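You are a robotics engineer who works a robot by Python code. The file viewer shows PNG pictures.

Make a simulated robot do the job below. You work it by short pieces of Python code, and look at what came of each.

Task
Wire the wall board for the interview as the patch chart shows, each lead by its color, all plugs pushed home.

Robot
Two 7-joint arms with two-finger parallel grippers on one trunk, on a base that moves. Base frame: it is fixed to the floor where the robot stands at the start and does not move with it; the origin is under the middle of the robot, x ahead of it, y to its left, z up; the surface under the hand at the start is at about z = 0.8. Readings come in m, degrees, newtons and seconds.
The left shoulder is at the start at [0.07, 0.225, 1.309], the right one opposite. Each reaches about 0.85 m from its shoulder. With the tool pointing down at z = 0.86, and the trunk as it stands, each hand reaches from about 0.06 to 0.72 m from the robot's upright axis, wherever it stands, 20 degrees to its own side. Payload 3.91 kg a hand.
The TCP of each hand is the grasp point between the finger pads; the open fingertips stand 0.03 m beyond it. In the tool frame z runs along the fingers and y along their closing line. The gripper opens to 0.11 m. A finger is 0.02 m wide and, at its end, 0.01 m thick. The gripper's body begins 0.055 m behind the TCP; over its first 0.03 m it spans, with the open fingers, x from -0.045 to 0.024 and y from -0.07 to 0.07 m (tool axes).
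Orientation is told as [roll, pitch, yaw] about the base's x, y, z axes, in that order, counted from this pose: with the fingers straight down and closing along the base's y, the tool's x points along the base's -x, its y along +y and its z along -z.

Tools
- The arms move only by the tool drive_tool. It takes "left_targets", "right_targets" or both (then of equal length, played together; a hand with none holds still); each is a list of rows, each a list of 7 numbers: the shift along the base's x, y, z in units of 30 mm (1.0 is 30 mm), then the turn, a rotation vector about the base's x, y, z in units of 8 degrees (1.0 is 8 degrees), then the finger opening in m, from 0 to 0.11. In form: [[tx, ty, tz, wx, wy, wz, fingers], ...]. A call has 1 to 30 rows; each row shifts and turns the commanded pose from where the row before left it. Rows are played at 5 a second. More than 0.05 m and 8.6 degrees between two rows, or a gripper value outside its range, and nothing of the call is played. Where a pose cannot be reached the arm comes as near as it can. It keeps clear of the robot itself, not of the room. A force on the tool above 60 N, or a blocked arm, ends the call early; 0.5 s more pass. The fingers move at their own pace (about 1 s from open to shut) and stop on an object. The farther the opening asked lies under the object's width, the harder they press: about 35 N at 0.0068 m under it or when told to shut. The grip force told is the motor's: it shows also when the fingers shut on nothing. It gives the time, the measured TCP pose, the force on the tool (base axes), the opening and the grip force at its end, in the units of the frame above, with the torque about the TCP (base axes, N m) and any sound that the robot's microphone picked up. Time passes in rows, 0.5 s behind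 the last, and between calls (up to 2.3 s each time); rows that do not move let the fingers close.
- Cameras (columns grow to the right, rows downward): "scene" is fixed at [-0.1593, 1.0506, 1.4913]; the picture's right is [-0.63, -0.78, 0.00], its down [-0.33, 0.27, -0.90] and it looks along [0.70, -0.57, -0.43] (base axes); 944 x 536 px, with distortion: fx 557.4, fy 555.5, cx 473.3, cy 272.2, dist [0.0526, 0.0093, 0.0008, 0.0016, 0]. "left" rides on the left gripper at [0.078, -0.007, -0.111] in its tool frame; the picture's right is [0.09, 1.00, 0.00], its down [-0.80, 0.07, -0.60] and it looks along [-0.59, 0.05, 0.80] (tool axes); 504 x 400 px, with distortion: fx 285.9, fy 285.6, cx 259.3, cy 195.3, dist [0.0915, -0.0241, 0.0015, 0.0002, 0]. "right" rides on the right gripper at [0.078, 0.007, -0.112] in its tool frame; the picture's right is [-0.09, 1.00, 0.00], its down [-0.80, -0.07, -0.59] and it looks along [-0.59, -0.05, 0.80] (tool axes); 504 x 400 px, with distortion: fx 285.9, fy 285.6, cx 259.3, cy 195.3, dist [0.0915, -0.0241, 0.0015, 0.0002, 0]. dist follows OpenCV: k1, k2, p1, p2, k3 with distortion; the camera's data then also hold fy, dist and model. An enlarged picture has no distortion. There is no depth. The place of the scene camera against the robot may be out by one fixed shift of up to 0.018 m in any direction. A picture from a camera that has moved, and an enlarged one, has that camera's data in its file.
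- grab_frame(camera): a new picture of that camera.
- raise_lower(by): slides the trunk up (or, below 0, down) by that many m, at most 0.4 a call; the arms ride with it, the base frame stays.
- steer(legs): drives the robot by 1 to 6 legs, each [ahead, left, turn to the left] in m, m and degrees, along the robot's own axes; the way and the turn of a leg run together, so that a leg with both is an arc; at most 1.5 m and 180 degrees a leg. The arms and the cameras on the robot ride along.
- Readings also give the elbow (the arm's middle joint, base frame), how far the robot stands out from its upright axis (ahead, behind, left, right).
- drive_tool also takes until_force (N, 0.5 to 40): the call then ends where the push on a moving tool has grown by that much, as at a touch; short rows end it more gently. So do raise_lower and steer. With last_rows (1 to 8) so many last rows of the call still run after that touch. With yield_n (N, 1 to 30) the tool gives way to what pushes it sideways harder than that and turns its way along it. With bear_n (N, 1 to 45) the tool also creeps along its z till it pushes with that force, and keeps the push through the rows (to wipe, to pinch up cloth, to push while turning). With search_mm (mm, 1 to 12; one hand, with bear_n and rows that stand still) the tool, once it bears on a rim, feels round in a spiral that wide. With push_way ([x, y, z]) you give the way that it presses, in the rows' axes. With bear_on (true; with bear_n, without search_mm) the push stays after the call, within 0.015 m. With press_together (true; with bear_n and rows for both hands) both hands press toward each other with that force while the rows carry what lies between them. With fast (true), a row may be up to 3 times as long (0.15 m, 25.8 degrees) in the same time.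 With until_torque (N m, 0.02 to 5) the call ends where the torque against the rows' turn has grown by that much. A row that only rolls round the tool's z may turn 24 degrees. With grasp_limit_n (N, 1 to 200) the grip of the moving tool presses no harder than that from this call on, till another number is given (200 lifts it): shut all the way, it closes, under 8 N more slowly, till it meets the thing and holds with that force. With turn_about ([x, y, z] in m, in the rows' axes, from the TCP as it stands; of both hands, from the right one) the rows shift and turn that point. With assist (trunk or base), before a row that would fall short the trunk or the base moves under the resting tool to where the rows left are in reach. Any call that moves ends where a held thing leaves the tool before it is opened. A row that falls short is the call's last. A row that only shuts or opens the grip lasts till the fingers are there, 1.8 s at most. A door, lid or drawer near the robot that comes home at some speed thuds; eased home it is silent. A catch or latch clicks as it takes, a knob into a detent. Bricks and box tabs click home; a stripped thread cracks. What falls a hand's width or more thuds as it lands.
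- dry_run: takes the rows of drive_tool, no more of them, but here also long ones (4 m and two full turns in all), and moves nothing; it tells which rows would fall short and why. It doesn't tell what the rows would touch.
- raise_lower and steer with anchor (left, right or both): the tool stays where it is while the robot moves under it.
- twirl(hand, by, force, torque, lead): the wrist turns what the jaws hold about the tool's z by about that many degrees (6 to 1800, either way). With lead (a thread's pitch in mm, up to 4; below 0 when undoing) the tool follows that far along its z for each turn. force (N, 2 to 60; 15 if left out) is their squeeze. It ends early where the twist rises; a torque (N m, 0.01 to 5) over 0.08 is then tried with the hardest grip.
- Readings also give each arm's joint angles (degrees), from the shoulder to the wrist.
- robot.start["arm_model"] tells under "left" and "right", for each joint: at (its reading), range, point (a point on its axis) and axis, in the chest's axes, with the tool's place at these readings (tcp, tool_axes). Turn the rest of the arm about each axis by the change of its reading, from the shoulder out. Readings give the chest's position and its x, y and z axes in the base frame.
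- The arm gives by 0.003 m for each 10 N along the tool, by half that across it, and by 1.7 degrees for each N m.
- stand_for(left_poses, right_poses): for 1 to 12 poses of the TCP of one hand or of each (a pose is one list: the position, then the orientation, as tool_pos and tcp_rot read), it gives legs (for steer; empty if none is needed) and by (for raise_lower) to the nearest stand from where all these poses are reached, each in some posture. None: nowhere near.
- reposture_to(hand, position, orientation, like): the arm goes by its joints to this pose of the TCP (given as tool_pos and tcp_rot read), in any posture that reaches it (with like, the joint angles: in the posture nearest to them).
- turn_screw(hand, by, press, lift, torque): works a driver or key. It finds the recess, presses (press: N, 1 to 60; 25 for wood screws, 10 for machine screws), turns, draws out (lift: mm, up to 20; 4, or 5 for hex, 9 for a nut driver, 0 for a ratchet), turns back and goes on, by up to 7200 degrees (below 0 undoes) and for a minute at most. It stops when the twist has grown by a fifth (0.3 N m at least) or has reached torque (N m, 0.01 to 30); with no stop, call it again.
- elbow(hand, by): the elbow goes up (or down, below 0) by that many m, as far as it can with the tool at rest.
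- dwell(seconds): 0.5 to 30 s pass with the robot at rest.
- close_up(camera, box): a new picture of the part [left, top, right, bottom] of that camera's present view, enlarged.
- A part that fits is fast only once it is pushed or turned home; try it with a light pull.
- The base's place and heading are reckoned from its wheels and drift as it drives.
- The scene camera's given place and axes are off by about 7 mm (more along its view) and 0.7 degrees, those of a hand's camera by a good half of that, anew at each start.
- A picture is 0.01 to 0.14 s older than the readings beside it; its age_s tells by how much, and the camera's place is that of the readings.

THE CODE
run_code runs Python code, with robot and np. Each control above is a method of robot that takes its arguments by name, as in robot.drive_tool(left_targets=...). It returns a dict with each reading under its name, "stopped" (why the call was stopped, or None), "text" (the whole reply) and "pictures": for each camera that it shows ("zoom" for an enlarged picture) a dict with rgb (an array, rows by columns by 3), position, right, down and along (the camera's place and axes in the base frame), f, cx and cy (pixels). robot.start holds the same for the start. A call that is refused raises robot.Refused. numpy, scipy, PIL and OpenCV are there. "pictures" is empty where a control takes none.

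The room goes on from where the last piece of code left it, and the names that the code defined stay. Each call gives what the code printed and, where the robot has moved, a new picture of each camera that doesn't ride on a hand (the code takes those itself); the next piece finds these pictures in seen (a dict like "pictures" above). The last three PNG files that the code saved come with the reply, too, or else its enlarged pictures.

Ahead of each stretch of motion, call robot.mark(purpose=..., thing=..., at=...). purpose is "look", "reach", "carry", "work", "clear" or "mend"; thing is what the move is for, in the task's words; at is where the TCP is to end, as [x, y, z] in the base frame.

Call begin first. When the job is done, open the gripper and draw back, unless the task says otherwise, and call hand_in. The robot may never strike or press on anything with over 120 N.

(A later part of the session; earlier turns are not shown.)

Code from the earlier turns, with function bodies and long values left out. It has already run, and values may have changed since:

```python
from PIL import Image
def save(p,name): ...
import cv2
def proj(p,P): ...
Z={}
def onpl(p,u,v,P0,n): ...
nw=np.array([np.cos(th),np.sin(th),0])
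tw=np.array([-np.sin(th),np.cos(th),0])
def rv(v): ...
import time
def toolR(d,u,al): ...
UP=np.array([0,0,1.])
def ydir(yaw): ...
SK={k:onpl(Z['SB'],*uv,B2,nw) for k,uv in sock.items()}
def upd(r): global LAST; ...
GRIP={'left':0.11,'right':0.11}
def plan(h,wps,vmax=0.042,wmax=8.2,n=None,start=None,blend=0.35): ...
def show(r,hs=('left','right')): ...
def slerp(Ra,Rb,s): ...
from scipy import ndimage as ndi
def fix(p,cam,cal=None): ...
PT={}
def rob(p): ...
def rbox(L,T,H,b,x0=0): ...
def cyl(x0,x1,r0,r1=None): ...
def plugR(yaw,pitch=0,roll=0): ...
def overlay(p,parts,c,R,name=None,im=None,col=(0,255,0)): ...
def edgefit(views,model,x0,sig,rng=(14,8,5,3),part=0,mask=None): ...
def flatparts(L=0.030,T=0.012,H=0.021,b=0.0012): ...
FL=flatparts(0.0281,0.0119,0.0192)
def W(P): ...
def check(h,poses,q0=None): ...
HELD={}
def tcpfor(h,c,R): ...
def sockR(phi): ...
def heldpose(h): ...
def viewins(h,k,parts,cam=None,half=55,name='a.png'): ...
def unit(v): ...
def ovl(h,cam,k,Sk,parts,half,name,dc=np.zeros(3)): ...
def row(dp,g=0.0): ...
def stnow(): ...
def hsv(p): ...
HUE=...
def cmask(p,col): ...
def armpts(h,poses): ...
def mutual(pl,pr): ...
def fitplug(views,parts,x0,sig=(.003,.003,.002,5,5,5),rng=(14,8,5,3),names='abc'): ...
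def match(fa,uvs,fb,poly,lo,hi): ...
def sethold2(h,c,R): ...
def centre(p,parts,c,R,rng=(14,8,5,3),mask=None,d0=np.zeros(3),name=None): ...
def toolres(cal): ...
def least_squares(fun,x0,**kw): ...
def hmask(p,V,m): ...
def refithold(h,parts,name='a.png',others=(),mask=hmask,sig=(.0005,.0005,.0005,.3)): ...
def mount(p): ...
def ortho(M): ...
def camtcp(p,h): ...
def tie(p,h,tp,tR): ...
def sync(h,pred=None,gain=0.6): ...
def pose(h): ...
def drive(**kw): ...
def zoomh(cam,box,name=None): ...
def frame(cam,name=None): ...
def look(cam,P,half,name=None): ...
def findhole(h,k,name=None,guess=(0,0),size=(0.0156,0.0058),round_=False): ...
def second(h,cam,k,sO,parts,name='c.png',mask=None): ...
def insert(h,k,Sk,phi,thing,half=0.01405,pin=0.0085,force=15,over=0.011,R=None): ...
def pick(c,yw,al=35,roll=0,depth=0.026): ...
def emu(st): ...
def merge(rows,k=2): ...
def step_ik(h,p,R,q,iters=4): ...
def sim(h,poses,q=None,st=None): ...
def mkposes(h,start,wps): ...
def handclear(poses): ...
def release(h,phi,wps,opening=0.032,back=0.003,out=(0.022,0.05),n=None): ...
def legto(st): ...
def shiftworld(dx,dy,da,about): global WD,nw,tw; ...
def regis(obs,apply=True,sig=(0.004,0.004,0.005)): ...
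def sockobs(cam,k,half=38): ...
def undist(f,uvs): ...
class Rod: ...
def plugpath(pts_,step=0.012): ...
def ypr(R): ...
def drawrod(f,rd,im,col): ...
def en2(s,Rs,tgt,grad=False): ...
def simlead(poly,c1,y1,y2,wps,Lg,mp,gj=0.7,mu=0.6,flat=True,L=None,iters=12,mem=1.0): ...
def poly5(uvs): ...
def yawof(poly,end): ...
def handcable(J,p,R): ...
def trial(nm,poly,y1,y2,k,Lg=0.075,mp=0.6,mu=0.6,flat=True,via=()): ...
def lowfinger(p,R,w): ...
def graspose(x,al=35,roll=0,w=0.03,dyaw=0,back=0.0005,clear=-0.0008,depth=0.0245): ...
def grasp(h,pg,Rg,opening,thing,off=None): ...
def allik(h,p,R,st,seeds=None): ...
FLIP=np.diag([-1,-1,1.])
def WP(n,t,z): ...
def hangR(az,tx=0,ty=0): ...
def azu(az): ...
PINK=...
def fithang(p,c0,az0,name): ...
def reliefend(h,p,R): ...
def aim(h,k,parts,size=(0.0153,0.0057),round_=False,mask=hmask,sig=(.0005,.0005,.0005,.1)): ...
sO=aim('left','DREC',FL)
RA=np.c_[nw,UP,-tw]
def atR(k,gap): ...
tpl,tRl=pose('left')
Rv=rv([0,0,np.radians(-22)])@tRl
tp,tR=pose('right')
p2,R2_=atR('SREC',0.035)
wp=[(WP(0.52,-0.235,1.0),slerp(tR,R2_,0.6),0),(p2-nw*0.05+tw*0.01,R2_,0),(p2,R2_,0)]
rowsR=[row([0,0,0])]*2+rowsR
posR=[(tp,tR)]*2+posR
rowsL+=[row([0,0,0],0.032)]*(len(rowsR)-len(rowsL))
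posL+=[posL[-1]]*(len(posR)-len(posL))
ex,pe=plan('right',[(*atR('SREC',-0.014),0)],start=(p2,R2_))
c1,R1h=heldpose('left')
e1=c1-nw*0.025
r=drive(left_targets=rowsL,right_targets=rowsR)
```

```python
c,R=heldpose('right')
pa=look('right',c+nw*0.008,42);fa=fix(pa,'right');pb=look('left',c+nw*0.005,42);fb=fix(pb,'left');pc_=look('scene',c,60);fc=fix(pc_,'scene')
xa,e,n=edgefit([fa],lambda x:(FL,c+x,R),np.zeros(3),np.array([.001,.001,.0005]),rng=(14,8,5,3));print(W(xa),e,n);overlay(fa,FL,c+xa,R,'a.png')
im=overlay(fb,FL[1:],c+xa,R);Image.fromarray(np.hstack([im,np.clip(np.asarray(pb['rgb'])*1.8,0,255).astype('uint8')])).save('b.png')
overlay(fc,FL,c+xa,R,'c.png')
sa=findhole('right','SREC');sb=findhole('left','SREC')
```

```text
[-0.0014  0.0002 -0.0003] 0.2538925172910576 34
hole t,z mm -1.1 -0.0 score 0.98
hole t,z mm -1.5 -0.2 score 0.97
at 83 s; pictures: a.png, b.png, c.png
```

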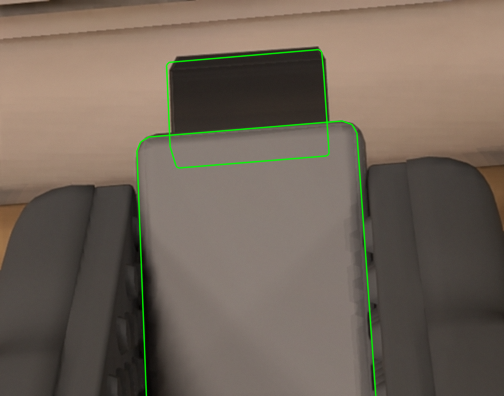

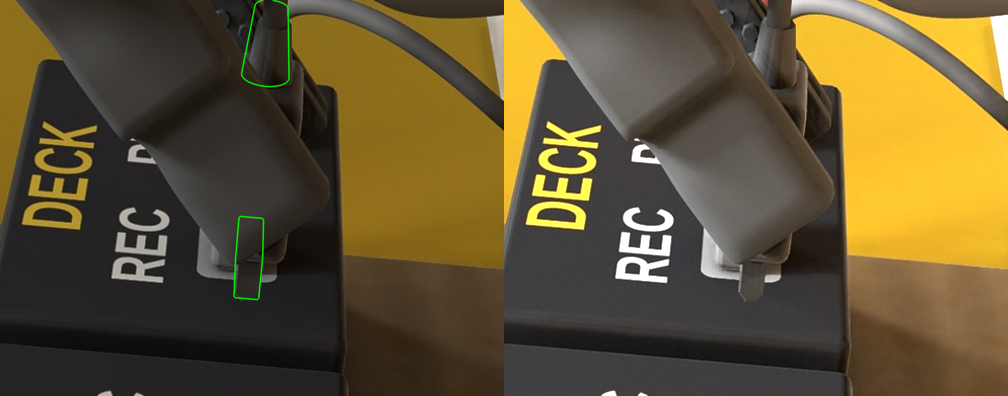

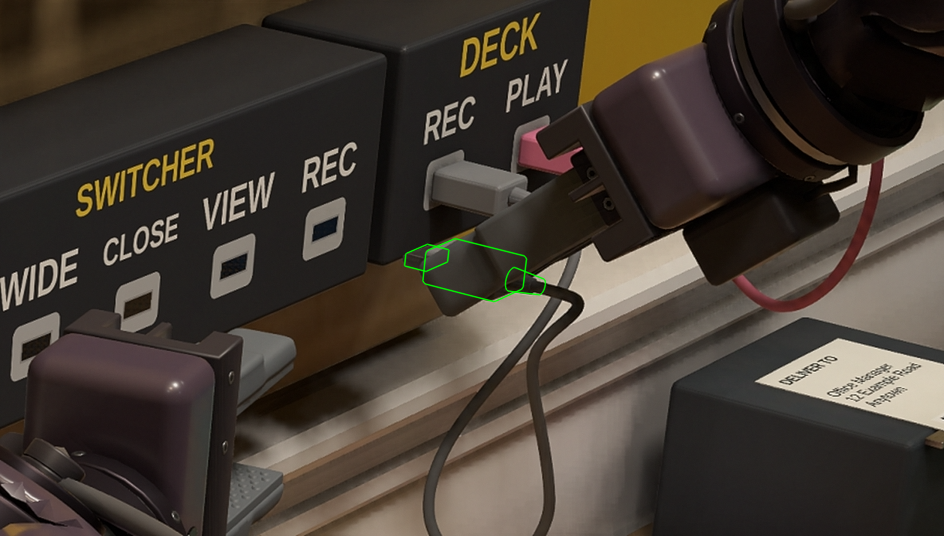

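```python
tp,tR=pose('right');cN=c+xa+UP*0.0001+nw*0.0003;RN=rv(-tw*np.radians(1.5))@R;print(W(RN[:,0]))
HELD['right']=(tR.T@(cN-tp),tR.T@RN)
r=insert('right','SREC',SK['SREC']-tw*0.0011-UP*0.0002,0,'push gray plug home in SWITCHER REC',R=RA)
look('right',SK['SREC'],60,'a.png');look('scene',SK['SREC'],60,'b.png');
```

```text
[0.9996 0.0038 0.0282]
stopped: stopped in row 17 (right hand): the force on the tool changed by as much as was asked; the commanded pose now lies on the row's line, as far along as the tool got t 87.2
right [0.7389, -0.0672, 1.0523] [0.6, 48.3, -170.3] F [-3.5, -2.6, 1.7] M [-0.04, -0.04, -0.01] w 0.0191 35.0 q [93.0, 20.8, -104.9, 100.6, -52.6, -43.5, -32.4] el [0.5073, -0.3832, 1.3175]
  >> right joints allow a turn about the tool's z of: [360.0, -170.0] | heard: snap | stopped in row 17 (right hand): the force on the tool changed by as much as was asked; the commanded pose now lies on the row's line, as far along as the tool got
rel [-0.0137  0.0009  0.0015] home at -0.01405 F [-3.8681 -2.0118  1.7   ]
at 87 s; pictures: scene, a.png, b.png
```

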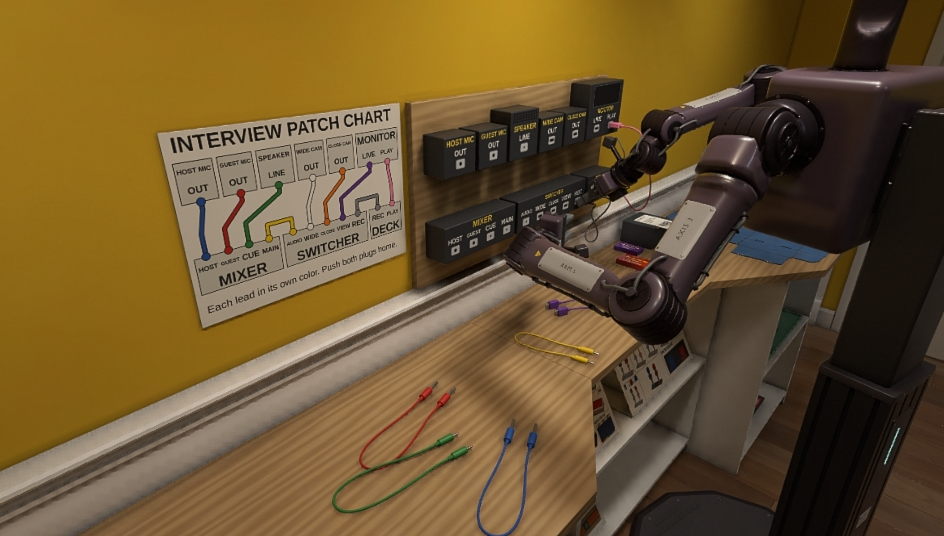

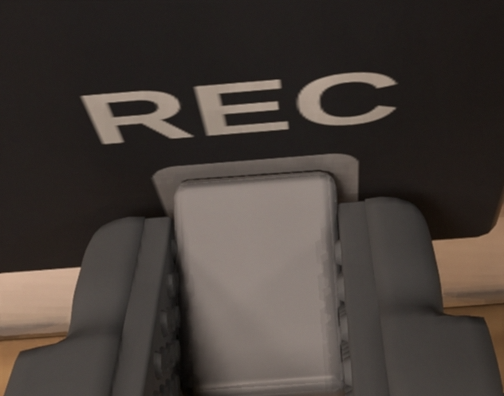

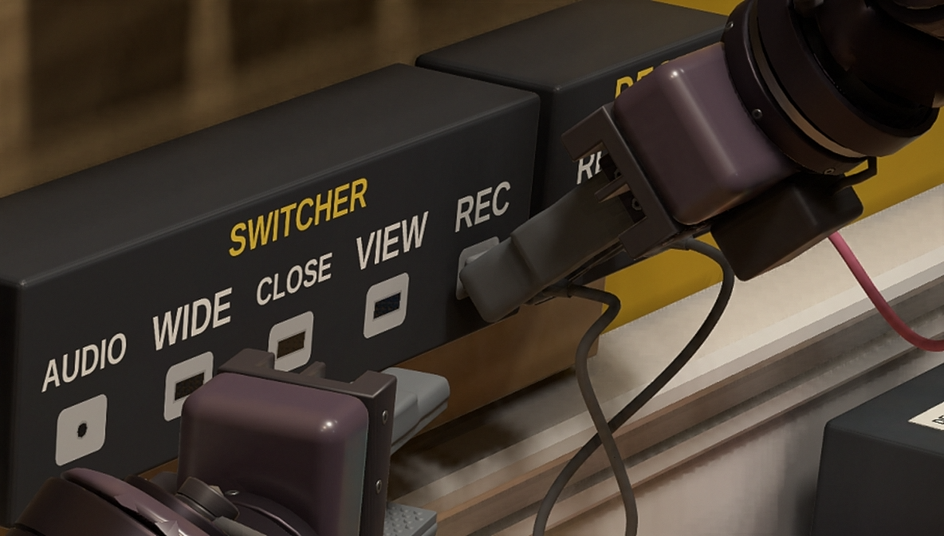

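```python
def big(p,box,s=3): return cv2.resize(np.asarray(p['rgb'])[box[1]:box[3],box[0]:box[2]],None,fx=s,fy=s,interpolation=cv2.INTER_CUBIC)
Image.fromarray(big(Z['R5'],(170,100,340,350),3)).save('a.png');Image.fromarray(big(Z['S2'],(350,170,640,290),3)).save('b.png');frame('left','c.png');
```

```text
at 87 s; pictures: a.png, b.png, c.png
```

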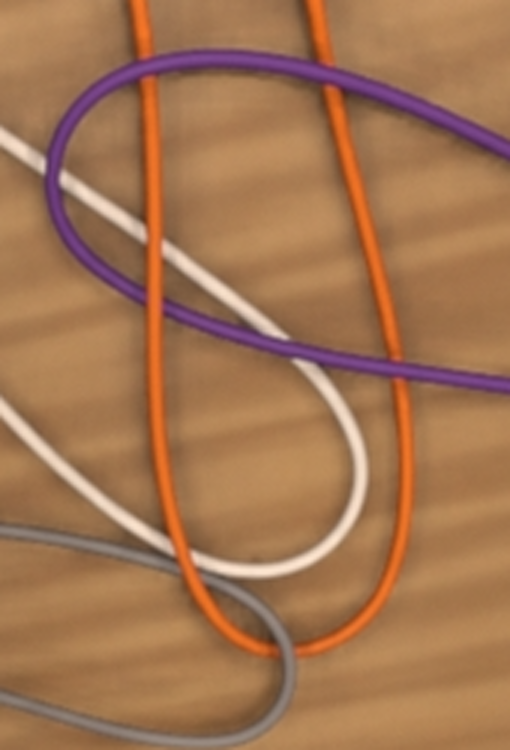

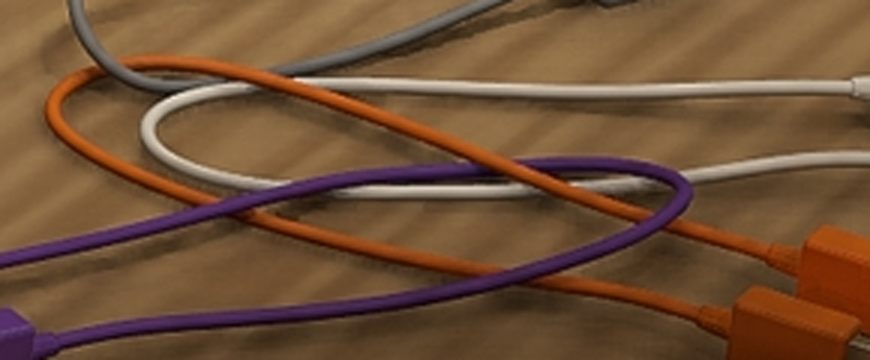

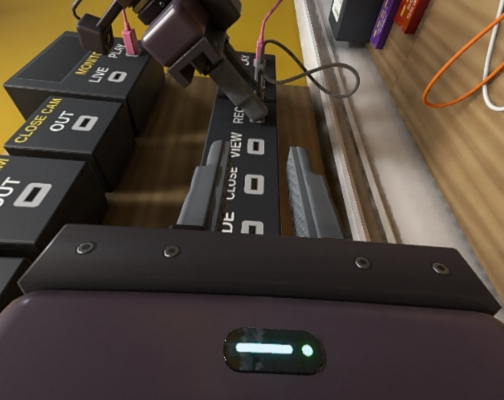

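```python
def search(h,start,mk,T=25,q=None,st=None,lenw=0.4,clear=0.02,obst=None,skip=0):
    out=[];t0=time.time();rg=np.random.default_rng(1);i=0
    while time.time()-t0<T:
        wps=mk(rg,0 if i==0 else rg.uniform(0.3,1));i+=1
        P=mkposes(h,start,wps);Q,e,m=sim(h,P,q,st);cl=min(v[0] for k,v in handclear(P[skip:]).items())
        oc=9 if obst is None else min(handcable(o,p,R).min() for o in obst for p,R in P[skip:])
        L=np.linalg.norm(np.diff([start[0]]+[p for p,R in P],axis=0),axis=1).sum()
        sc=(min(m[len(m)//3:].min(),12)+0.5*min(m[-1],20) if e<0.002 else -100-e*1000)-lenw*len(P)-30*L-1000*max(0,clear-cl)-500*max(0,0.012-oc)
        out.append((sc,wps,len(P),round(e,4),round(m.min(),1),round(cl,3),round(oc,3),np.degrees(Q[-1]).round()))
        if i==1 and e<0.002 and m[len(m)//3:].min()>8 and cl>clear and oc>0.012:break
    out.sort(key=lambda a:-a[0]);print(len(out),'tried')
    for o in out[:3]:print(round(o[0],1),*o[2:])
    return out
def jit(rg,s,p,R,dp=0.04,dr=0.3): return p+s*rg.normal(0,dp,3),rv(s*rg.normal(0,dr,3))@R
xp=fitplug([look('scene',PT['purA'],60)],FL,np.r_[PT['purA'],77,0,0],sig=(.002,.002,.0003,4,.3,.3),names='a')
pg,Rg=graspose(xp,33,0,0.032);pre=pg+UP*0.05-ydir(xp[3])*0.01
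tpl,tRl=pose('left');GRAY=np.array([WP(*a) for a in[(0.712,-0.263,1.035),(0.68,-0.25,1.0),(0.68,-0.2,0.95),(0.67,-0.21,0.9),(0.67,-0.23,0.95),(0.68,-0.19,1.01),(0.712,-0.185,1.035)]])
res_=search('left',(tpl,tRl),lambda rg,s:[(*jit(rg,s,WP(0.60,0.02,0.97),slerp(tRl,Rg,0.5)),0.032),(pre+WP(-0.02,0,0.02),Rg,0.032),(pre,Rg,0.032),(pg,Rg,0.032)],obst=[GRAY,PINK])
print(res_[0][1][0][0],W(res_[0][1][0][0]))
```

```text
fit [ 0.6468  0.1045  0.8109 78.7631 -0.0356 -0.0361] 0.25 28
depth 0.0245
277 tried
-7.4 19 0.0002 1.0 0.052 0.048 [  22.   17.  -50.   82.    3. -103.  120.]
-7.5 19 0.0002 0.9 0.052 0.048 [  22.   18.  -51.   82.    5. -103.  118.]
-7.6 19 0.0002 0.8 0.052 0.048 [  21.   17.  -49.   82.   -1. -103.  123.]
[0.636  0.0969 0.9697] [ 0.6433 -0.0052  0.9697]
at 87 s; pictures: a.png
```

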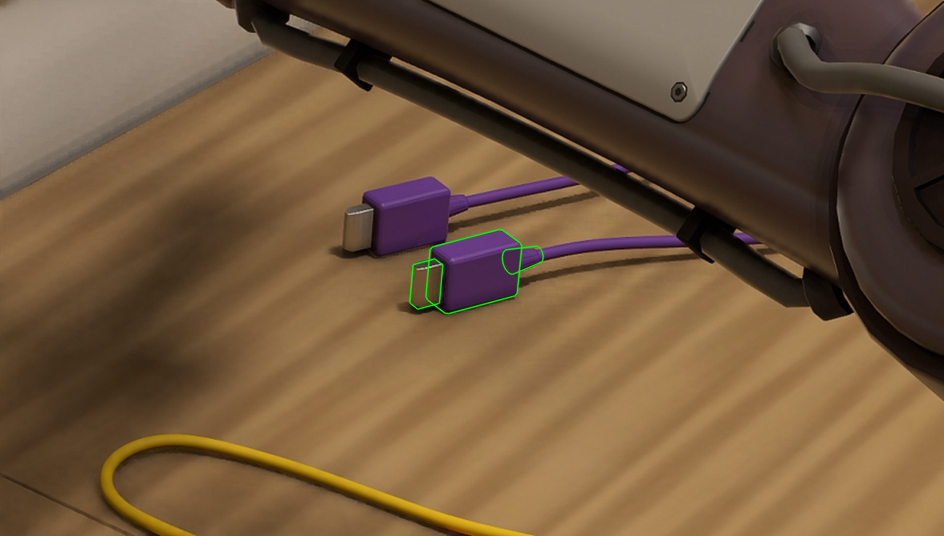

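```python
pg,Rg=graspose(xp,30,0,0.032,-2);pre=pg+UP*0.04-ydir(xp[3])*0.005
v=res_[0][1][0]
wl=[v,(pre+WP(-0.005,0.005,0.02),Rg,0.032),(pre,Rg,0.032)]
Q,e,m=sim('left',mkposes('left',(tpl,tRl),wl+[(pg,Rg,0.032)]));print(np.degrees(Q).round().astype(int),e)
tp,tR=pose('right');Rc=toolR(-UP,azu(260),50)@FLIP;pwR=WP(0.50,-0.34,1.0)
GRIP['right']=0.036;rowsR,posR=plan('right',[(tp-tR[:,2]*0.06,tR,0.036),(WP(0.53,-0.22,1.08),slerp(tR,Rc,0.3),0.045),(pwR,Rc,0.05)],start=(tp-nw*0.001,tR));GRIP['right']=0
rowsR=[row(-nw*0.001),row([0,0,0],0.036)]+rowsR;posR=[(tp,tR)]*2+posR
rowsL,posL=plan('left',wl,n=len(rowsR)-2);rowsL=[row([0,0,0],0.032)]*2+rowsL;posL=[(tpl,tRl)]*2+posL
ex,pe=plan('left',[(pg,Rg,0.032)],start=(pre,Rg))
check('left',posL+pe);check('right',posR);mutual(posL,posR);print(np.array([handcable(PINK,p,R) for p,R in posR]).min(0),np.linalg.norm(np.array(rowsL)[:,3:6],axis=1).max())
print(len(rowsR),robot.dry_run(left_targets=rowsL+ex,right_targets=rowsR+[row([0,0,0],0.05)]*len(ex))['text'])
```

```text
depth 0.0245
[[  -8   43    2  101  -51   31  115]
 [ -12   42    3  106  -48   22  115]
 [ -15   42    4  111  -44   12  115]
 [ -17   42    3  116  -41    1  113]
 [ -18   41    1  119  -38  -10  112]
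 [ -18   40   -2  122  -35  -22  111]
 [ -16   38   -6  124  -31  -34  110]
 [ -14   36  -11  124  -28  -46  109]
 [ -11   34  -16  123  -24  -58  108]
 [  -6   32  -21  122  -19  -68  109]
 [  -1   31  -27  119  -14  -78  110]
 [   4   29  -32  115  -12  -86  112]
 [   9   26  -36  110  -10  -94  115]
 [  12   23  -38  105   -9 -101  117]
 [  16   20  -40   99   -8 -107  119]
 [  19   17  -42   90   -7 -107  121]
 [  19   17  -43   86   -6 -103  123]
 [  19   17  -44   84   -6 -102  123]] 0.000251369748895231
clear {} q end [  19.   17.  -44.   84.   -7. -102.  124.]
clear {('hand', 'boxes'): (0.034, 1)} q end [ 68.  74. -84. 115. -54.  20.  39.]
between arms [0.11 0.11 0.12 0.14 0.16 0.15 0.16 0.17 0.17 0.18 0.18 0.18 0.18 0.17 0.16 0.16 0.16 0.16 0.17 0.17 0.18]
[0.023 0.065 0.052] 0.9051310241892923
21 every row is in reach
at 87 s; pictures: scene
```

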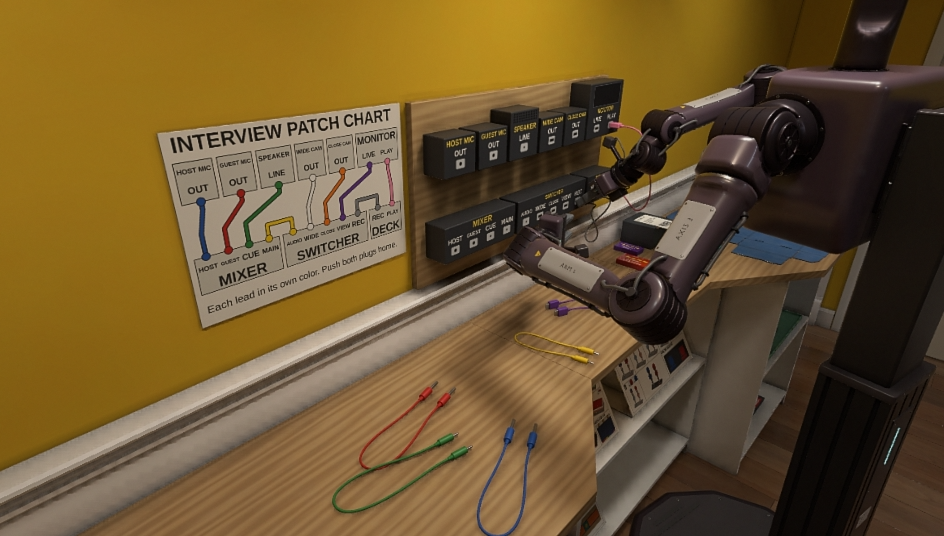

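```python
robot.mark(purpose='reach',thing='purple lead, first plug',at=[float(a) for a in pg])
r=drive(left_targets=rowsL,right_targets=rowsR);show(r)
xp=fitplug([look('left',xp[:3],50)],FL,xp,sig=(.002,.002,.0004,3,.3,.3),rng=(18,10,6,4),names='a');frame('right','b.png');zoomh('right',[100,0,330,180],'c.png');
```

```text
stopped: None t 92.9
left [0.6435, 0.088, 0.8722] [0.3, -29.9, 76.5] F [-0.4, -0.4, 0.3] M [0.01, 0.03, 0.0] w 0.0319 0.0 q [18.3, 17.7, -41.9, 91.5, -5.5, -107.8, 120.5] el [0.3516, 0.2415, 1.0347]
right [0.5491, -0.2554, 0.9993] [0.3, -40.0, 88.6] F [0.2, -0.2, 0.2] M [-0.01, 0.03, 0.02] w 0.0497 0.0 q [87.9, 74.7, -106.7, 117.0, -47.5, 21.9, 42.4] el [0.3044, -0.5683, 1.2964]
  >> left joints allow a turn about the tool's z of: [100.0, -90.0] | right joints allow a turn about the tool's z of: [130.0, -220.0]
fit [ 0.647   0.103   0.8099 77.2272  0.187   0.0825] 0.43 56
at 93 s; pictures: scene, a.png, b.png, c.png
```

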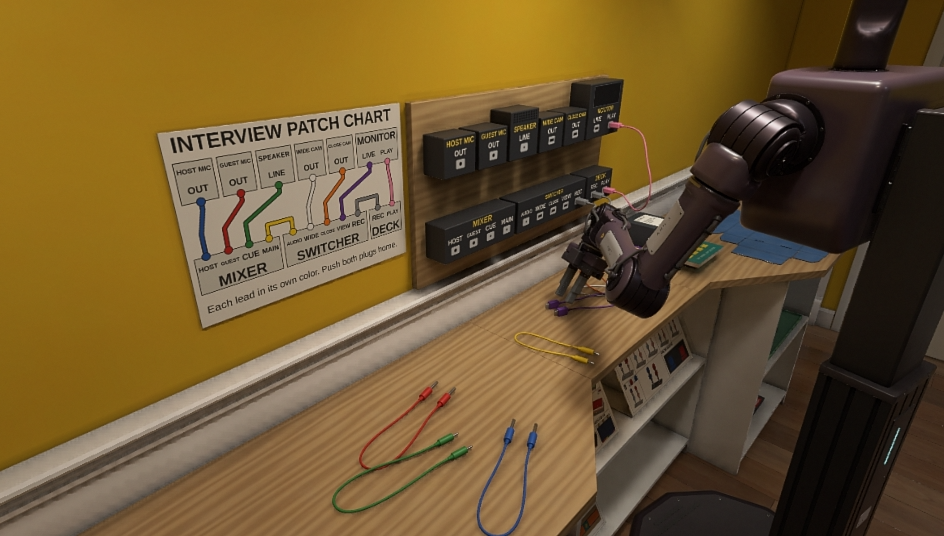

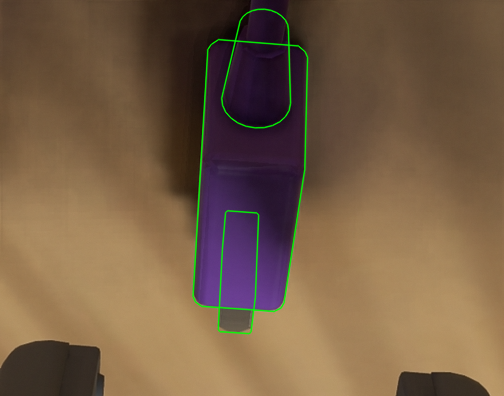

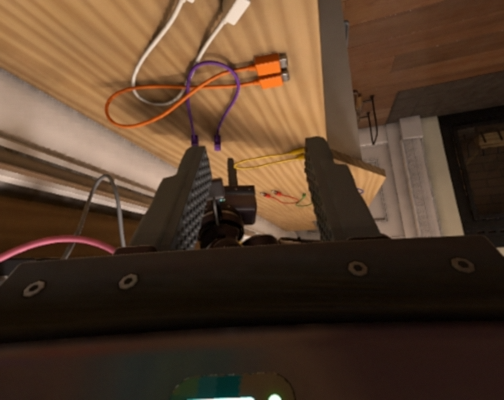

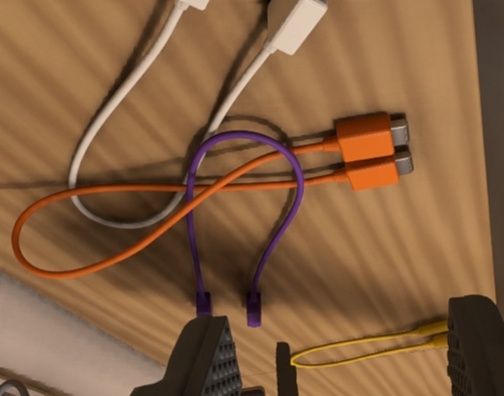

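```python
pg,Rg=graspose(xp,30,0,0.032)
r=grasp('left',pg,Rg,0.032,'purple lead, first plug')
sethold2('left',xp[:3],plugR(xp[3]));refithold('left',FL,sig=(.0008,.0005,.0008,.1))
p0,R0_=pose('left');Ry=rv([0,0,np.radians(-10)])@sockR(90)
pa_,Ra_=tcpfor('left',WP(0.655,-0.205,1.25),sockR(90));pt,Rt=tcpfor('left',WP(0.605,-0.14,1.345),Ry)
res_=search('left',(p0,R0_),lambda rg,s:[(p0+UP*0.04,slerp(R0_,Ra_,0.05),0),(*jit(rg,s,WP(0.63,-0.08,1.05),slerp(R0_,Ra_,0.7),0.03,0.2),0),(pa_,Ra_,0),(pt,Rt,0)],obst=[GRAY,PINK],T=12)
rows,poses=plan('left',res_[0][1],vmax=0.03);check('left',poses);mutual(poses,[pose('right')]*len(poses));print(len(rows),robot.dry_run(left_targets=rows)['text']);print(W(res_[0][1][1][0]))
```

```text
depth 0.0245
stopped: None t 94.9
left [0.6438, 0.09, 0.8318] [-0.3, -30.4, 77.7] F [0.1, -0.3, 1.7] M [-0.01, 0.0, 0.03] w 0.0108 35.1 q [18.9, 17.6, -45.1, 85.1, -4.0, -102.1, 123.1] el [0.3578, 0.2432, 1.0366]
  >> left joints allow a turn about the tool's z of: [110.0, -110.0]
target [0.6442 0.0906 0.8312] [  0.     -30.      77.2272] est [0.6443 0.0904 0.8315]
alpha 30.340182439860488 [-0.0003  0.      0.0251]
in hand [-0.0004  0.0002  0.0001  0.0006] 0.33 25 [-0.0007  0.0002  0.0252]
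210 tried
-19.0 18 0.0001 3.6 0.068 0.062 [ 31.  14.   9. 136. -80. -16. 168.]
-19.3 19 0.0001 3.6 0.067 0.062 [ 31.  13.  10. 136. -80. -16. 168.]
-20.0 20 0.0001 3.4 0.068 0.062 [ 31.  13.  10. 136. -81. -16. 168.]
clear {} q end [ 30.  17.   8. 136. -77. -15. 169.]
between arms [0.19 0.18 0.17 0.17 0.17 0.17 0.18 0.18 0.18 0.19 0.2  0.2  0.21 0.22 0.23 0.24 0.25 0.27 0.29 0.32 0.33 0.34]
22 every row is in reach
[ 0.6246 -0.1142  1.0423]
at 95 s; pictures: scene, a.png
```

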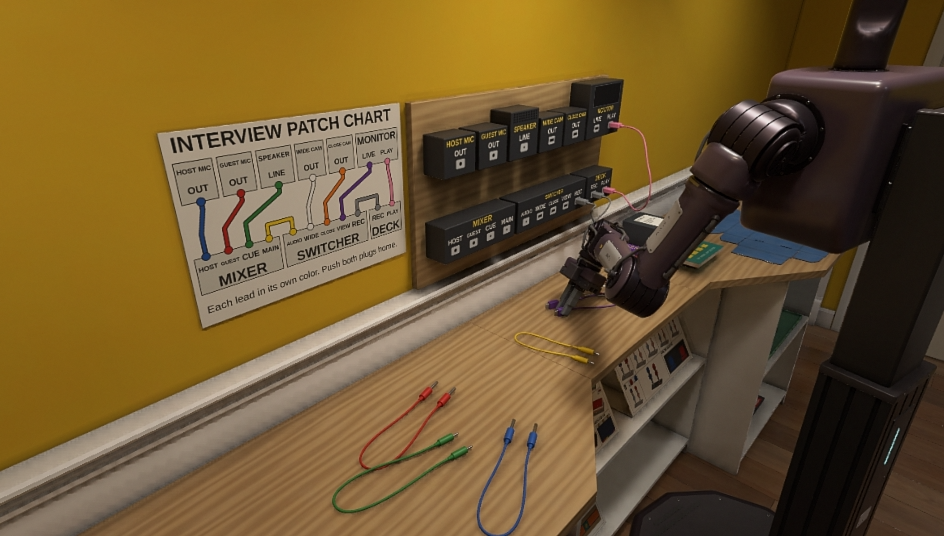

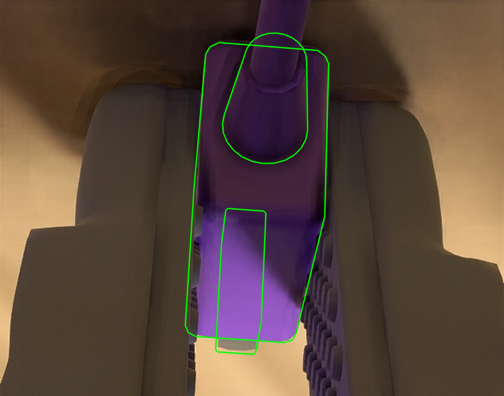

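```python
pa_,Ra_=tcpfor('left',WP(0.655,-0.205,1.25),sockR(80));pt,Rt=tcpfor('left',WP(0.605,-0.14,1.335),rv([0,0,np.radians(-5)])@sockR(72))
wp=res_[0][1][:2]+[(pa_,Ra_,0),(pt,Rt,0)]
rows,poses=plan('left',wp,vmax=0.028);check('left',poses);t=robot.dry_run(left_targets=rows)['text'];print(len(rows),t)
if t.startswith('every'):
    robot.mark(purpose='carry',thing='purple lead, drawn out from under the orange lead',at=[float(a) for a in pt])
    r=drive(left_targets=rows);show(r,('left',))
    frame('right','a.png');zoomh('scene',[520,170,700,340],'b.png')
```

```text
clear {} q end [ 50.  30.  -5. 136. -84. -18. 172.]
23 left hand would fall short: row 21, 22, 23 (row 21: joint 5, 7 at its end (1 is at the shoulder); short by 0.018 m and 1.0 degrees; another posture of the arm reaches the last pose; with assist the robot looks for a place from which the rows are in reach)
at 95 s; pictures: scene
```

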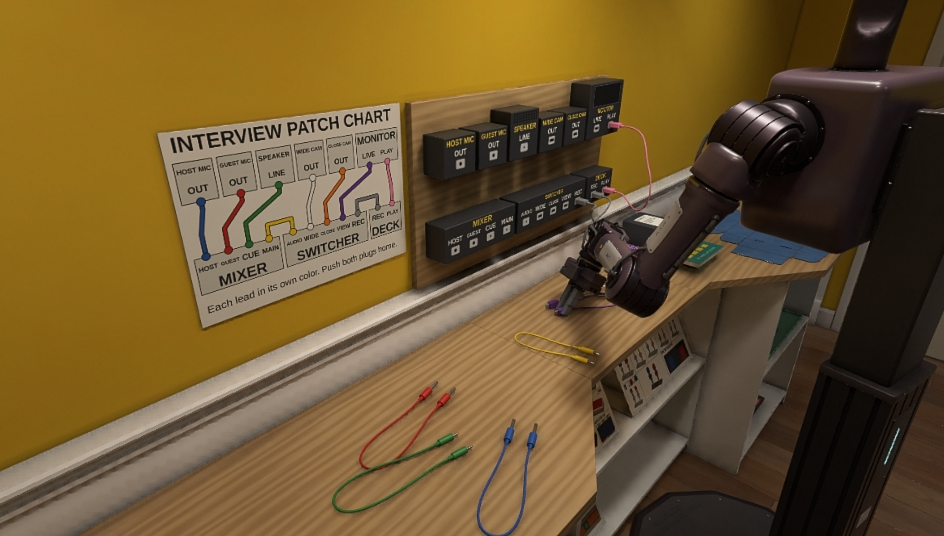

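```python
for phi,pit in[(90,20),(105,0),(105,15),(100,25)]:
    Rp=rv(-tw*np.radians(pit))@sockR(phi)
    pa_,Ra_=tcpfor('left',WP(0.655,-0.205,1.25),slerp(sockR(90),Rp,0.5));pt,Rt=tcpfor('left',WP(0.60,-0.14,1.335),Rp)
    wp=res_[0][1][:2]+[(pa_,Ra_,0),(pt,Rt,0)];Q,e,m=sim('left',mkposes('left',pose('left'),wp));print(phi,pit,round(e,4),np.degrees(Q[-1]).round(),m[-1].round())
```

```text
90 20 0.0003 [ 11.  22.   1. 144. -47. -20. 135.] 0.0
105 0 0.0002 [  7.  -2.   7. 144. -61. -25. 147.] 0.0
105 15 0.0 [  2.  18.  -2. 141. -35.  -9. 132.] 3.0
100 25 0.0 [  3.  24.  -3. 140. -31.  -5. 123.] 4.0
at 95 s; pictures: none, as the robot has not moved
```

```python
Rp=rv([0,0,np.radians(-15)])@rv(-tw*np.radians(20))@sockR(100)
pa_,Ra_=tcpfor('left',WP(0.65,-0.205,1.245),slerp(sockR(90),Rp,0.5));pt,Rt=tcpfor('left',WP(0.61,-0.12,1.34),Rp)
wp=res_[0][1][:2]+[(pa_,Ra_,0),(pt,Rt,0)]
rows,poses=plan('left',wp,vmax=0.028);check('left',poses);t=robot.dry_run(left_targets=rows)['text'];print(len(rows),t)
if t.startswith('every'):
    robot.mark(purpose='carry',thing='purple lead, drawn out from under the orange lead',at=[float(a) for a in pt])
    r=drive(left_targets=rows);show(r,('left',))
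    frame('right','a.png');zoomh('scene',[520,170,700,340],'b.png')
```

```text
clear {} q end [ 13.  21.   8. 131. -53.  10. 138.]
23 every row is in reach
stopped: None t 99.9
left [0.6125, 0.0022, 1.3322] [-108.6, -12.5, 24.5] F [0.4, 0.7, -0.1] M [0.04, -0.03, -0.01] w 0.0108 34.7 q [11.8, 24.7, 6.7, 131.6, -49.2, 11.5, 138.8] el [0.3278, 0.2941, 1.0481]
  >> left joints allow a turn about the tool's z of: [320.0, -40.0]
at 102 s; pictures: scene, a.png, b.png
```

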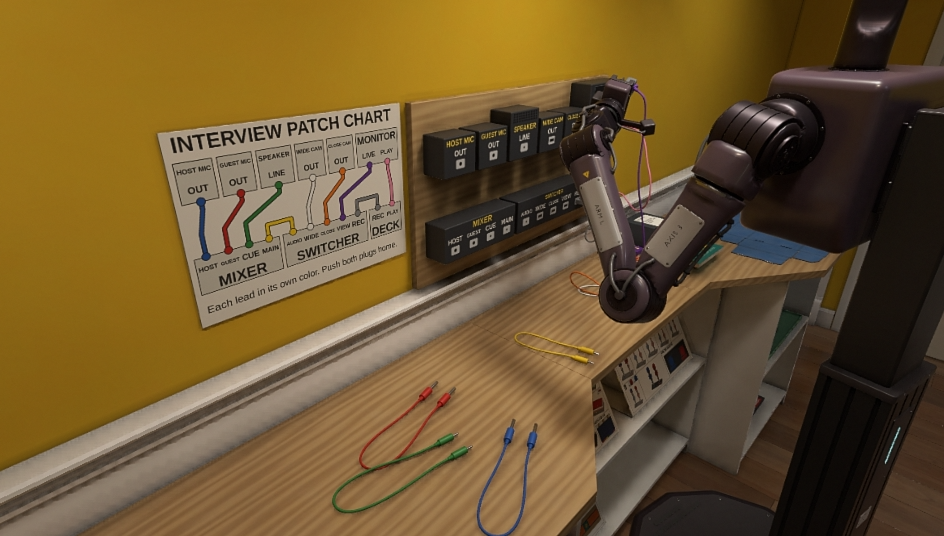

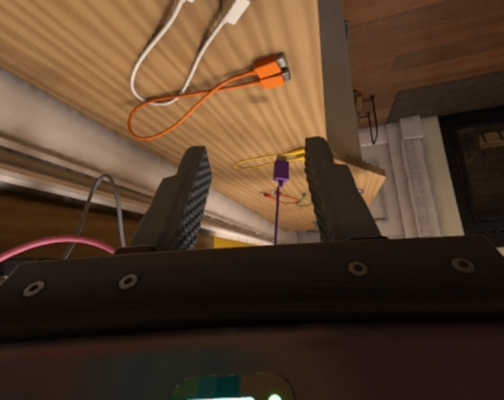

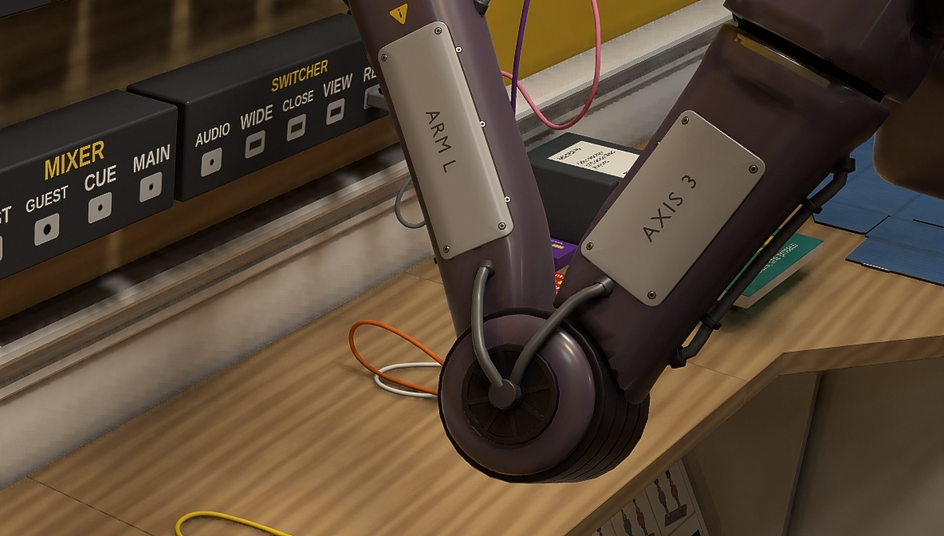

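```python
frame('right','b.png')
def blob(p,col):
    m=ndi.binary_opening(cmask(p,col),iterations=6);lab,n=ndi.label(m);i=np.argmax(np.bincount(lab.ravel())[1:])+1;ys,xs=np.nonzero(lab==i);return xs.mean(),ys.mean(),len(xs)
def fithang(p,c0,azs,name,sig=(.004,.004,.003,8,1,1)):
    f=fix(p,p['cam']);out=[]
    for az0 in azs:
        x,e,n=edgefit([f],lambda x:(FL,c0+x[:3],hangR(*x[3:])),np.array([0,0,0,az0,0,0.]),np.array(sig),rng=(14,8,5,3));print(W(c0+x[:3]),x[3:],round(e,2),n);out.append((e,x))
    x=min(out,key=lambda a:a[0])[1];overlay(f,FL,c0+x[:3],hangR(*x[3:]),name);return c0+x[:3],x[3:]
zh=look('right',WP(0.565,-0.115,0.925),50);u_,v_,_=blob(zh,'purple');c0=onpl(fix(zh,'right'),u_,v_,WP(0,-0.115,0),tw);print(W(c0))
cb,ab=fithang(zh,c0,[-30,0,30],'a.png');save(zh,'c.png')
```

```text
[ 0.5646 -0.115   0.8952]
[ 0.5559 -0.156   0.9071] [-32.1809  -2.4689  -0.2786] 0.26 36
[ 0.5546 -0.1602  0.9089] [ -1.7013 -16.38     4.4361] 0.3 38
[ 0.5556 -0.1565  0.908 ] [ 3.759  -0.6502 -0.4078] 0.31 33
at 106 s; pictures: b.png, a.png, c.png
```

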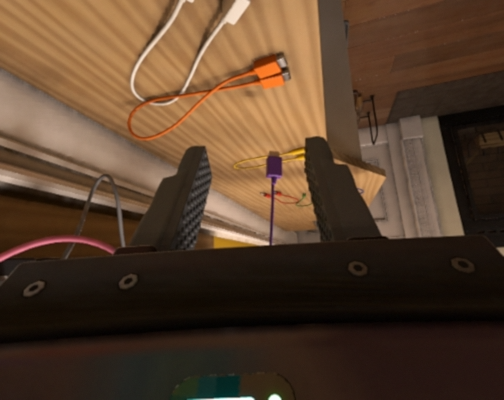

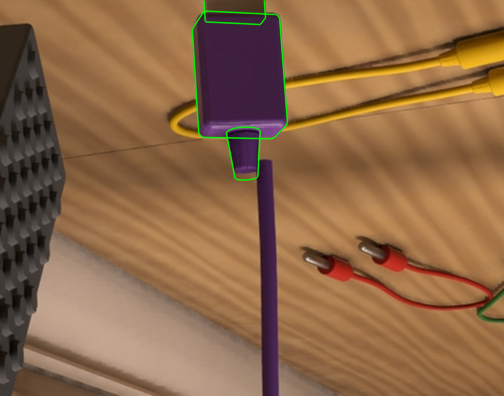

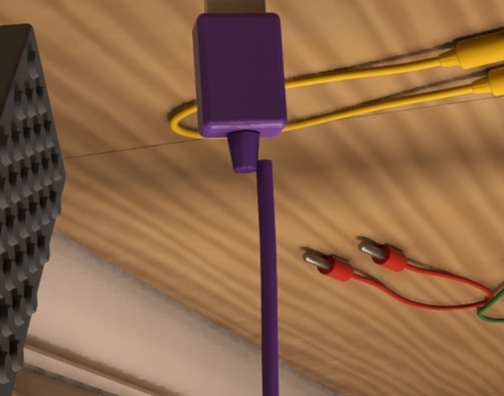

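```python
for i in range(4):
    r=upd(robot.dwell(seconds=0.9))
    zh=look('right',WP(0.56,-0.14,0.905),50);u_,v_,a_=blob(zh,'purple');print(r['time_s'],round(u_,1),round(v_,1),a_)
save(zh,'a.png')
```

```text
109.5 291.8 320.7 759
111.7 248.1 268.9 964
113.8 226.9 317.9 740
115.8 264.7 284.6 974
at 117 s; pictures: scene, a.png
```

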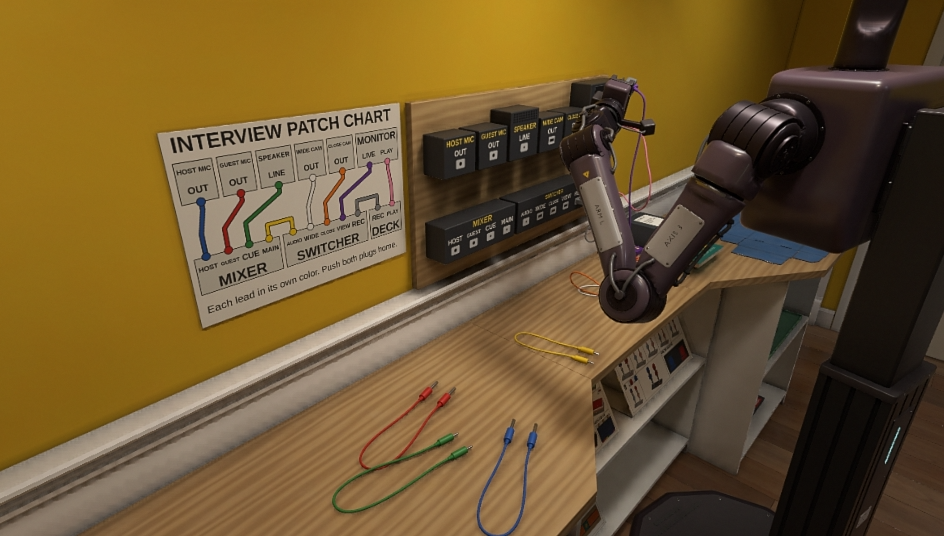

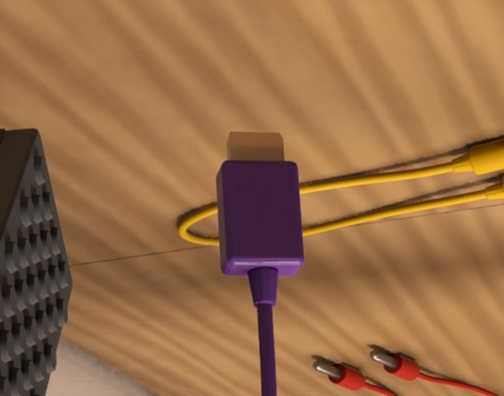

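```python
HUE['purple']=(125,165,70,255,20)
def track(n,P=None,col='purple'):
    out=[]
    for i in range(n):
        zh=look('right',WP(0.56,-0.13,0.90) if P is None else P,50);u_,v_,a_=blob(zh,col);out.append((u_,v_,a_))
    print(np.round(out).tolist());return zh
zh=track(5)
r=upd(robot.dwell(seconds=12));print(r['time_s'])
zh=track(6);save(zh,'a.png')
```

```text
[[247.0, 243.0, 9724.0], [247.0, 234.0, 9040.0], [247.0, 243.0, 9723.0], [247.0, 244.0, 9747.0], [247.0, 234.0, 9051.0]]
129.2
[[243.0, 244.0, 9375.0], [243.0, 244.0, 9382.0], [243.0, 243.0, 9367.0], [243.0, 244.0, 9395.0], [243.0, 241.0, 9155.0], [243.0, 244.0, 9409.0]]
at 129 s; pictures: scene, a.png
```

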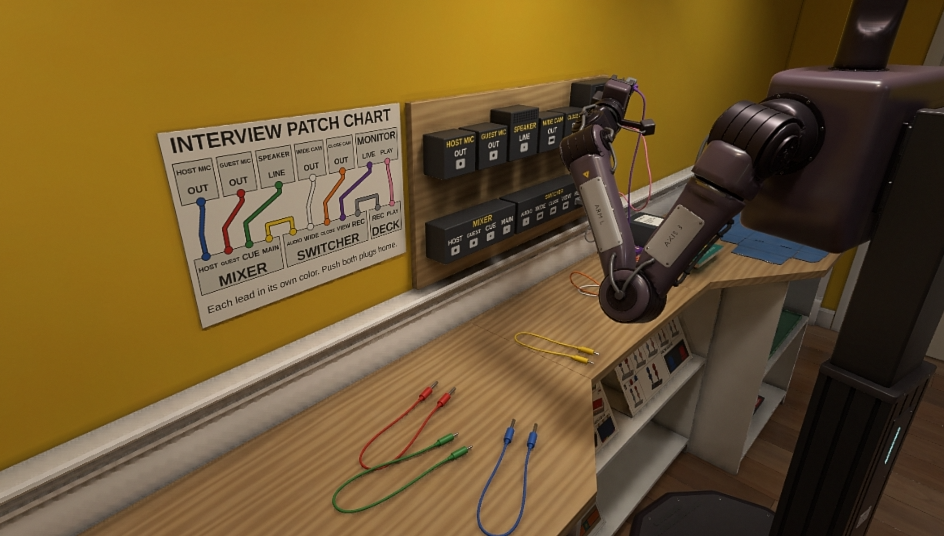

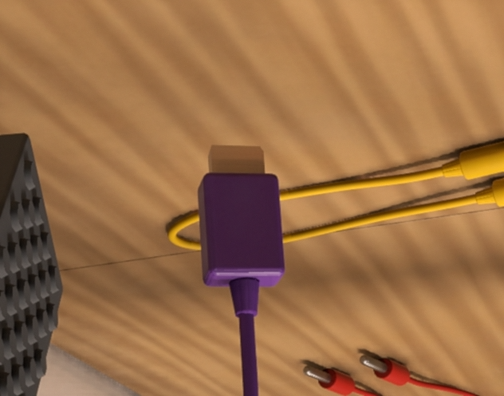

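```python
u_,v_=241,229;c0=onpl(fix(zh,'right'),u_,v_,WP(0,-0.125,0),tw);cb,ab=fithang(zh,c0,[-25,-10,5],'a.png')
azh=270+float(np.clip(ab[0],-22,-8))
Rc=toolR(-UP,azu(azh),50)@FLIP;pc=cb+UP*0.0025-0.023*Rc[:,2];prc=pc+azu(azh)*0.045
rowsR,posR=plan('right',[(prc+azu(azh)*0.04+WP(-0.02,0,0.005),Rc,0.05),(prc,Rc,0.05)],vmax=0.03);ex,pe=plan('right',[(pc,Rc,0.05)],start=(prc,Rc));print(np.array([handcable(PINK,p,R) for p,R in posR+pe]).min(0))
t=robot.dry_run(right_targets=rowsR+ex)['text'];print(azh,t)
if t.startswith('every'):
    robot.mark(purpose='reach',thing='purple lead, hanging second plug',at=[float(a) for a in pc])
    r=drive(right_targets=rowsR);show(r,('right',))
    zh=look('right',cb,60);cb2,ab2=fithang(zh,cb,[-25,-10,5],'b.png');save(zh,'c.png')
```

```text
[ 0.5659 -0.1209  0.9049] [-31.8047  -0.0875  -0.8226] 0.08 35
[ 0.5642 -0.1263  0.9071] [-1.7409 -0.7331 -0.0562] 0.37 36
[ 0.5648 -0.1244  0.9063] [ -0.3779 -15.284    4.1206] 0.42 36
[0.032 0.071 0.046]
248.0 every row is in reach
stopped: None t 132.1
right [0.5642, -0.0892, 0.926] [0.1, -39.9, 77.0] F [0.2, -0.4, 0.1] M [0.01, 0.01, 0.03] w 0.0497 0.2 q [74.8, 47.0, -108.5, 113.0, -27.9, -5.6, 63.9] el [0.4178, -0.5003, 1.2438]
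  >> right joints allow a turn about the tool's z of: [120.0, -250.0]
[ 0.5633 -0.1277  0.9088] [-29.3313  -4.712    1.4293] 0.16 36
[ 0.5649 -0.1228  0.907 ] [-17.9963  -8.6034   3.6556] 0.31 40
[ 0.565  -0.1227  0.907 ] [-17.557   -9.201    3.8052] 0.25 40
at 132 s; pictures: scene, a.png, b.png, c.png
```

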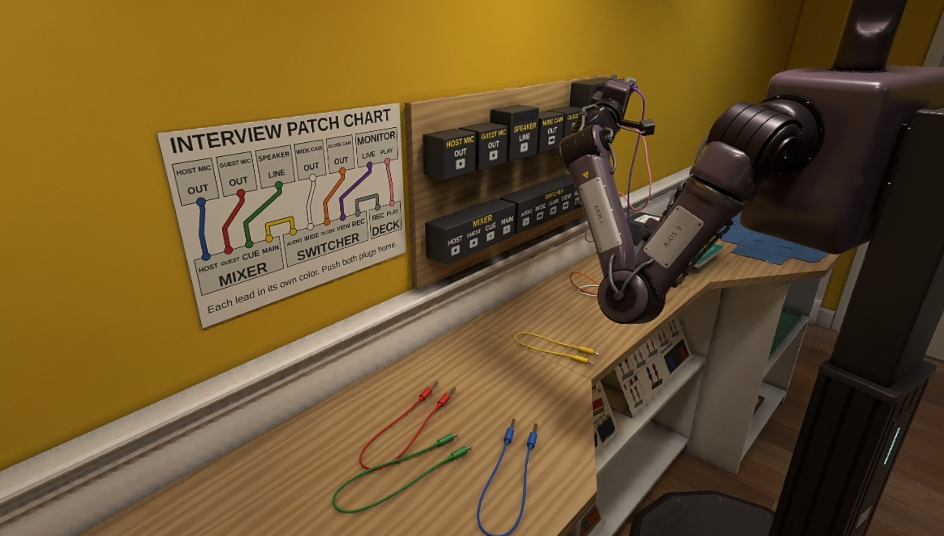

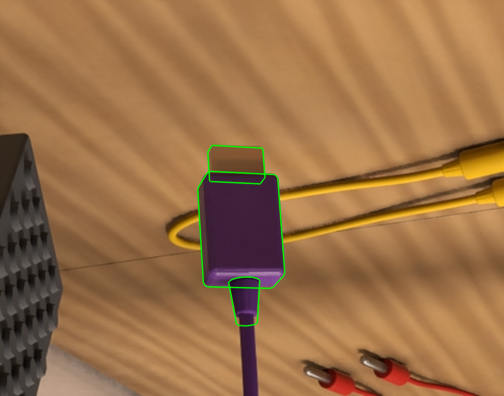

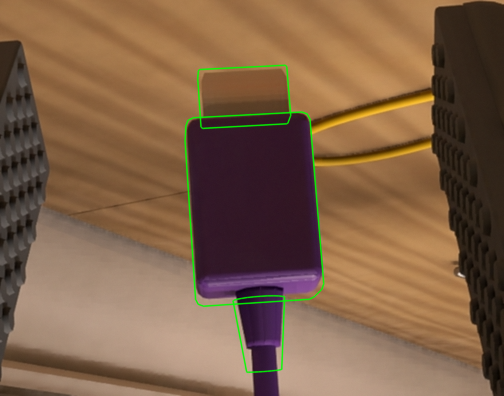

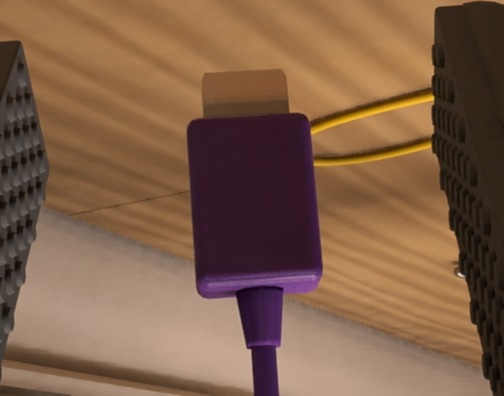

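```python
FL=flatparts(0.0281,0.012,0.0196);FL[1]=rbox(0.0088,0.0045,0.014,0.0003,0.01405+0.0044);FL[2]=cyl(-0.01405,-0.0235,0.0038,0.0027)
cb2,ab2=fithang(zh,cb,[-30],'a.png',sig=(.004,.004,.003,2,.05,.3))
zs=look('scene',cb2+UP*0.13,60);fs=fix(zs,'scene');m=cmask(zs,'purple');im=np.ascontiguousarray(zs['rgb']).copy()
for dz in(0.08,0.12,0.16,0.2):
    u_,v_=proj(fs,cb2+UP*dz);cv2.circle(im,(int(u_),int(v_)),3,(0,255,0),-1)
    if 0<v_<535:
        xs=np.nonzero(m[int(v_),int(u_)-30:int(u_)+30])[0]
        if len(xs):print(dz,'offset px',np.median(xs)-30+int(u_)-u_,'px per mm of t',(proj(fs,cb2+UP*dz+tw*0.001)-[u_,v_]))
Image.fromarray(im).save('b.png')
```

```text
[ 0.5669 -0.1195  0.9057] [-30.6415  -0.002   -0.9839] 0.15 40
0.12 offset px -2.9593784115947983 px per mm of t [-1.59    0.8398]
0.16 offset px -24.059575157859626 px per mm of t [-1.6015  0.7855]
at 132 s; pictures: a.png, b.png
```

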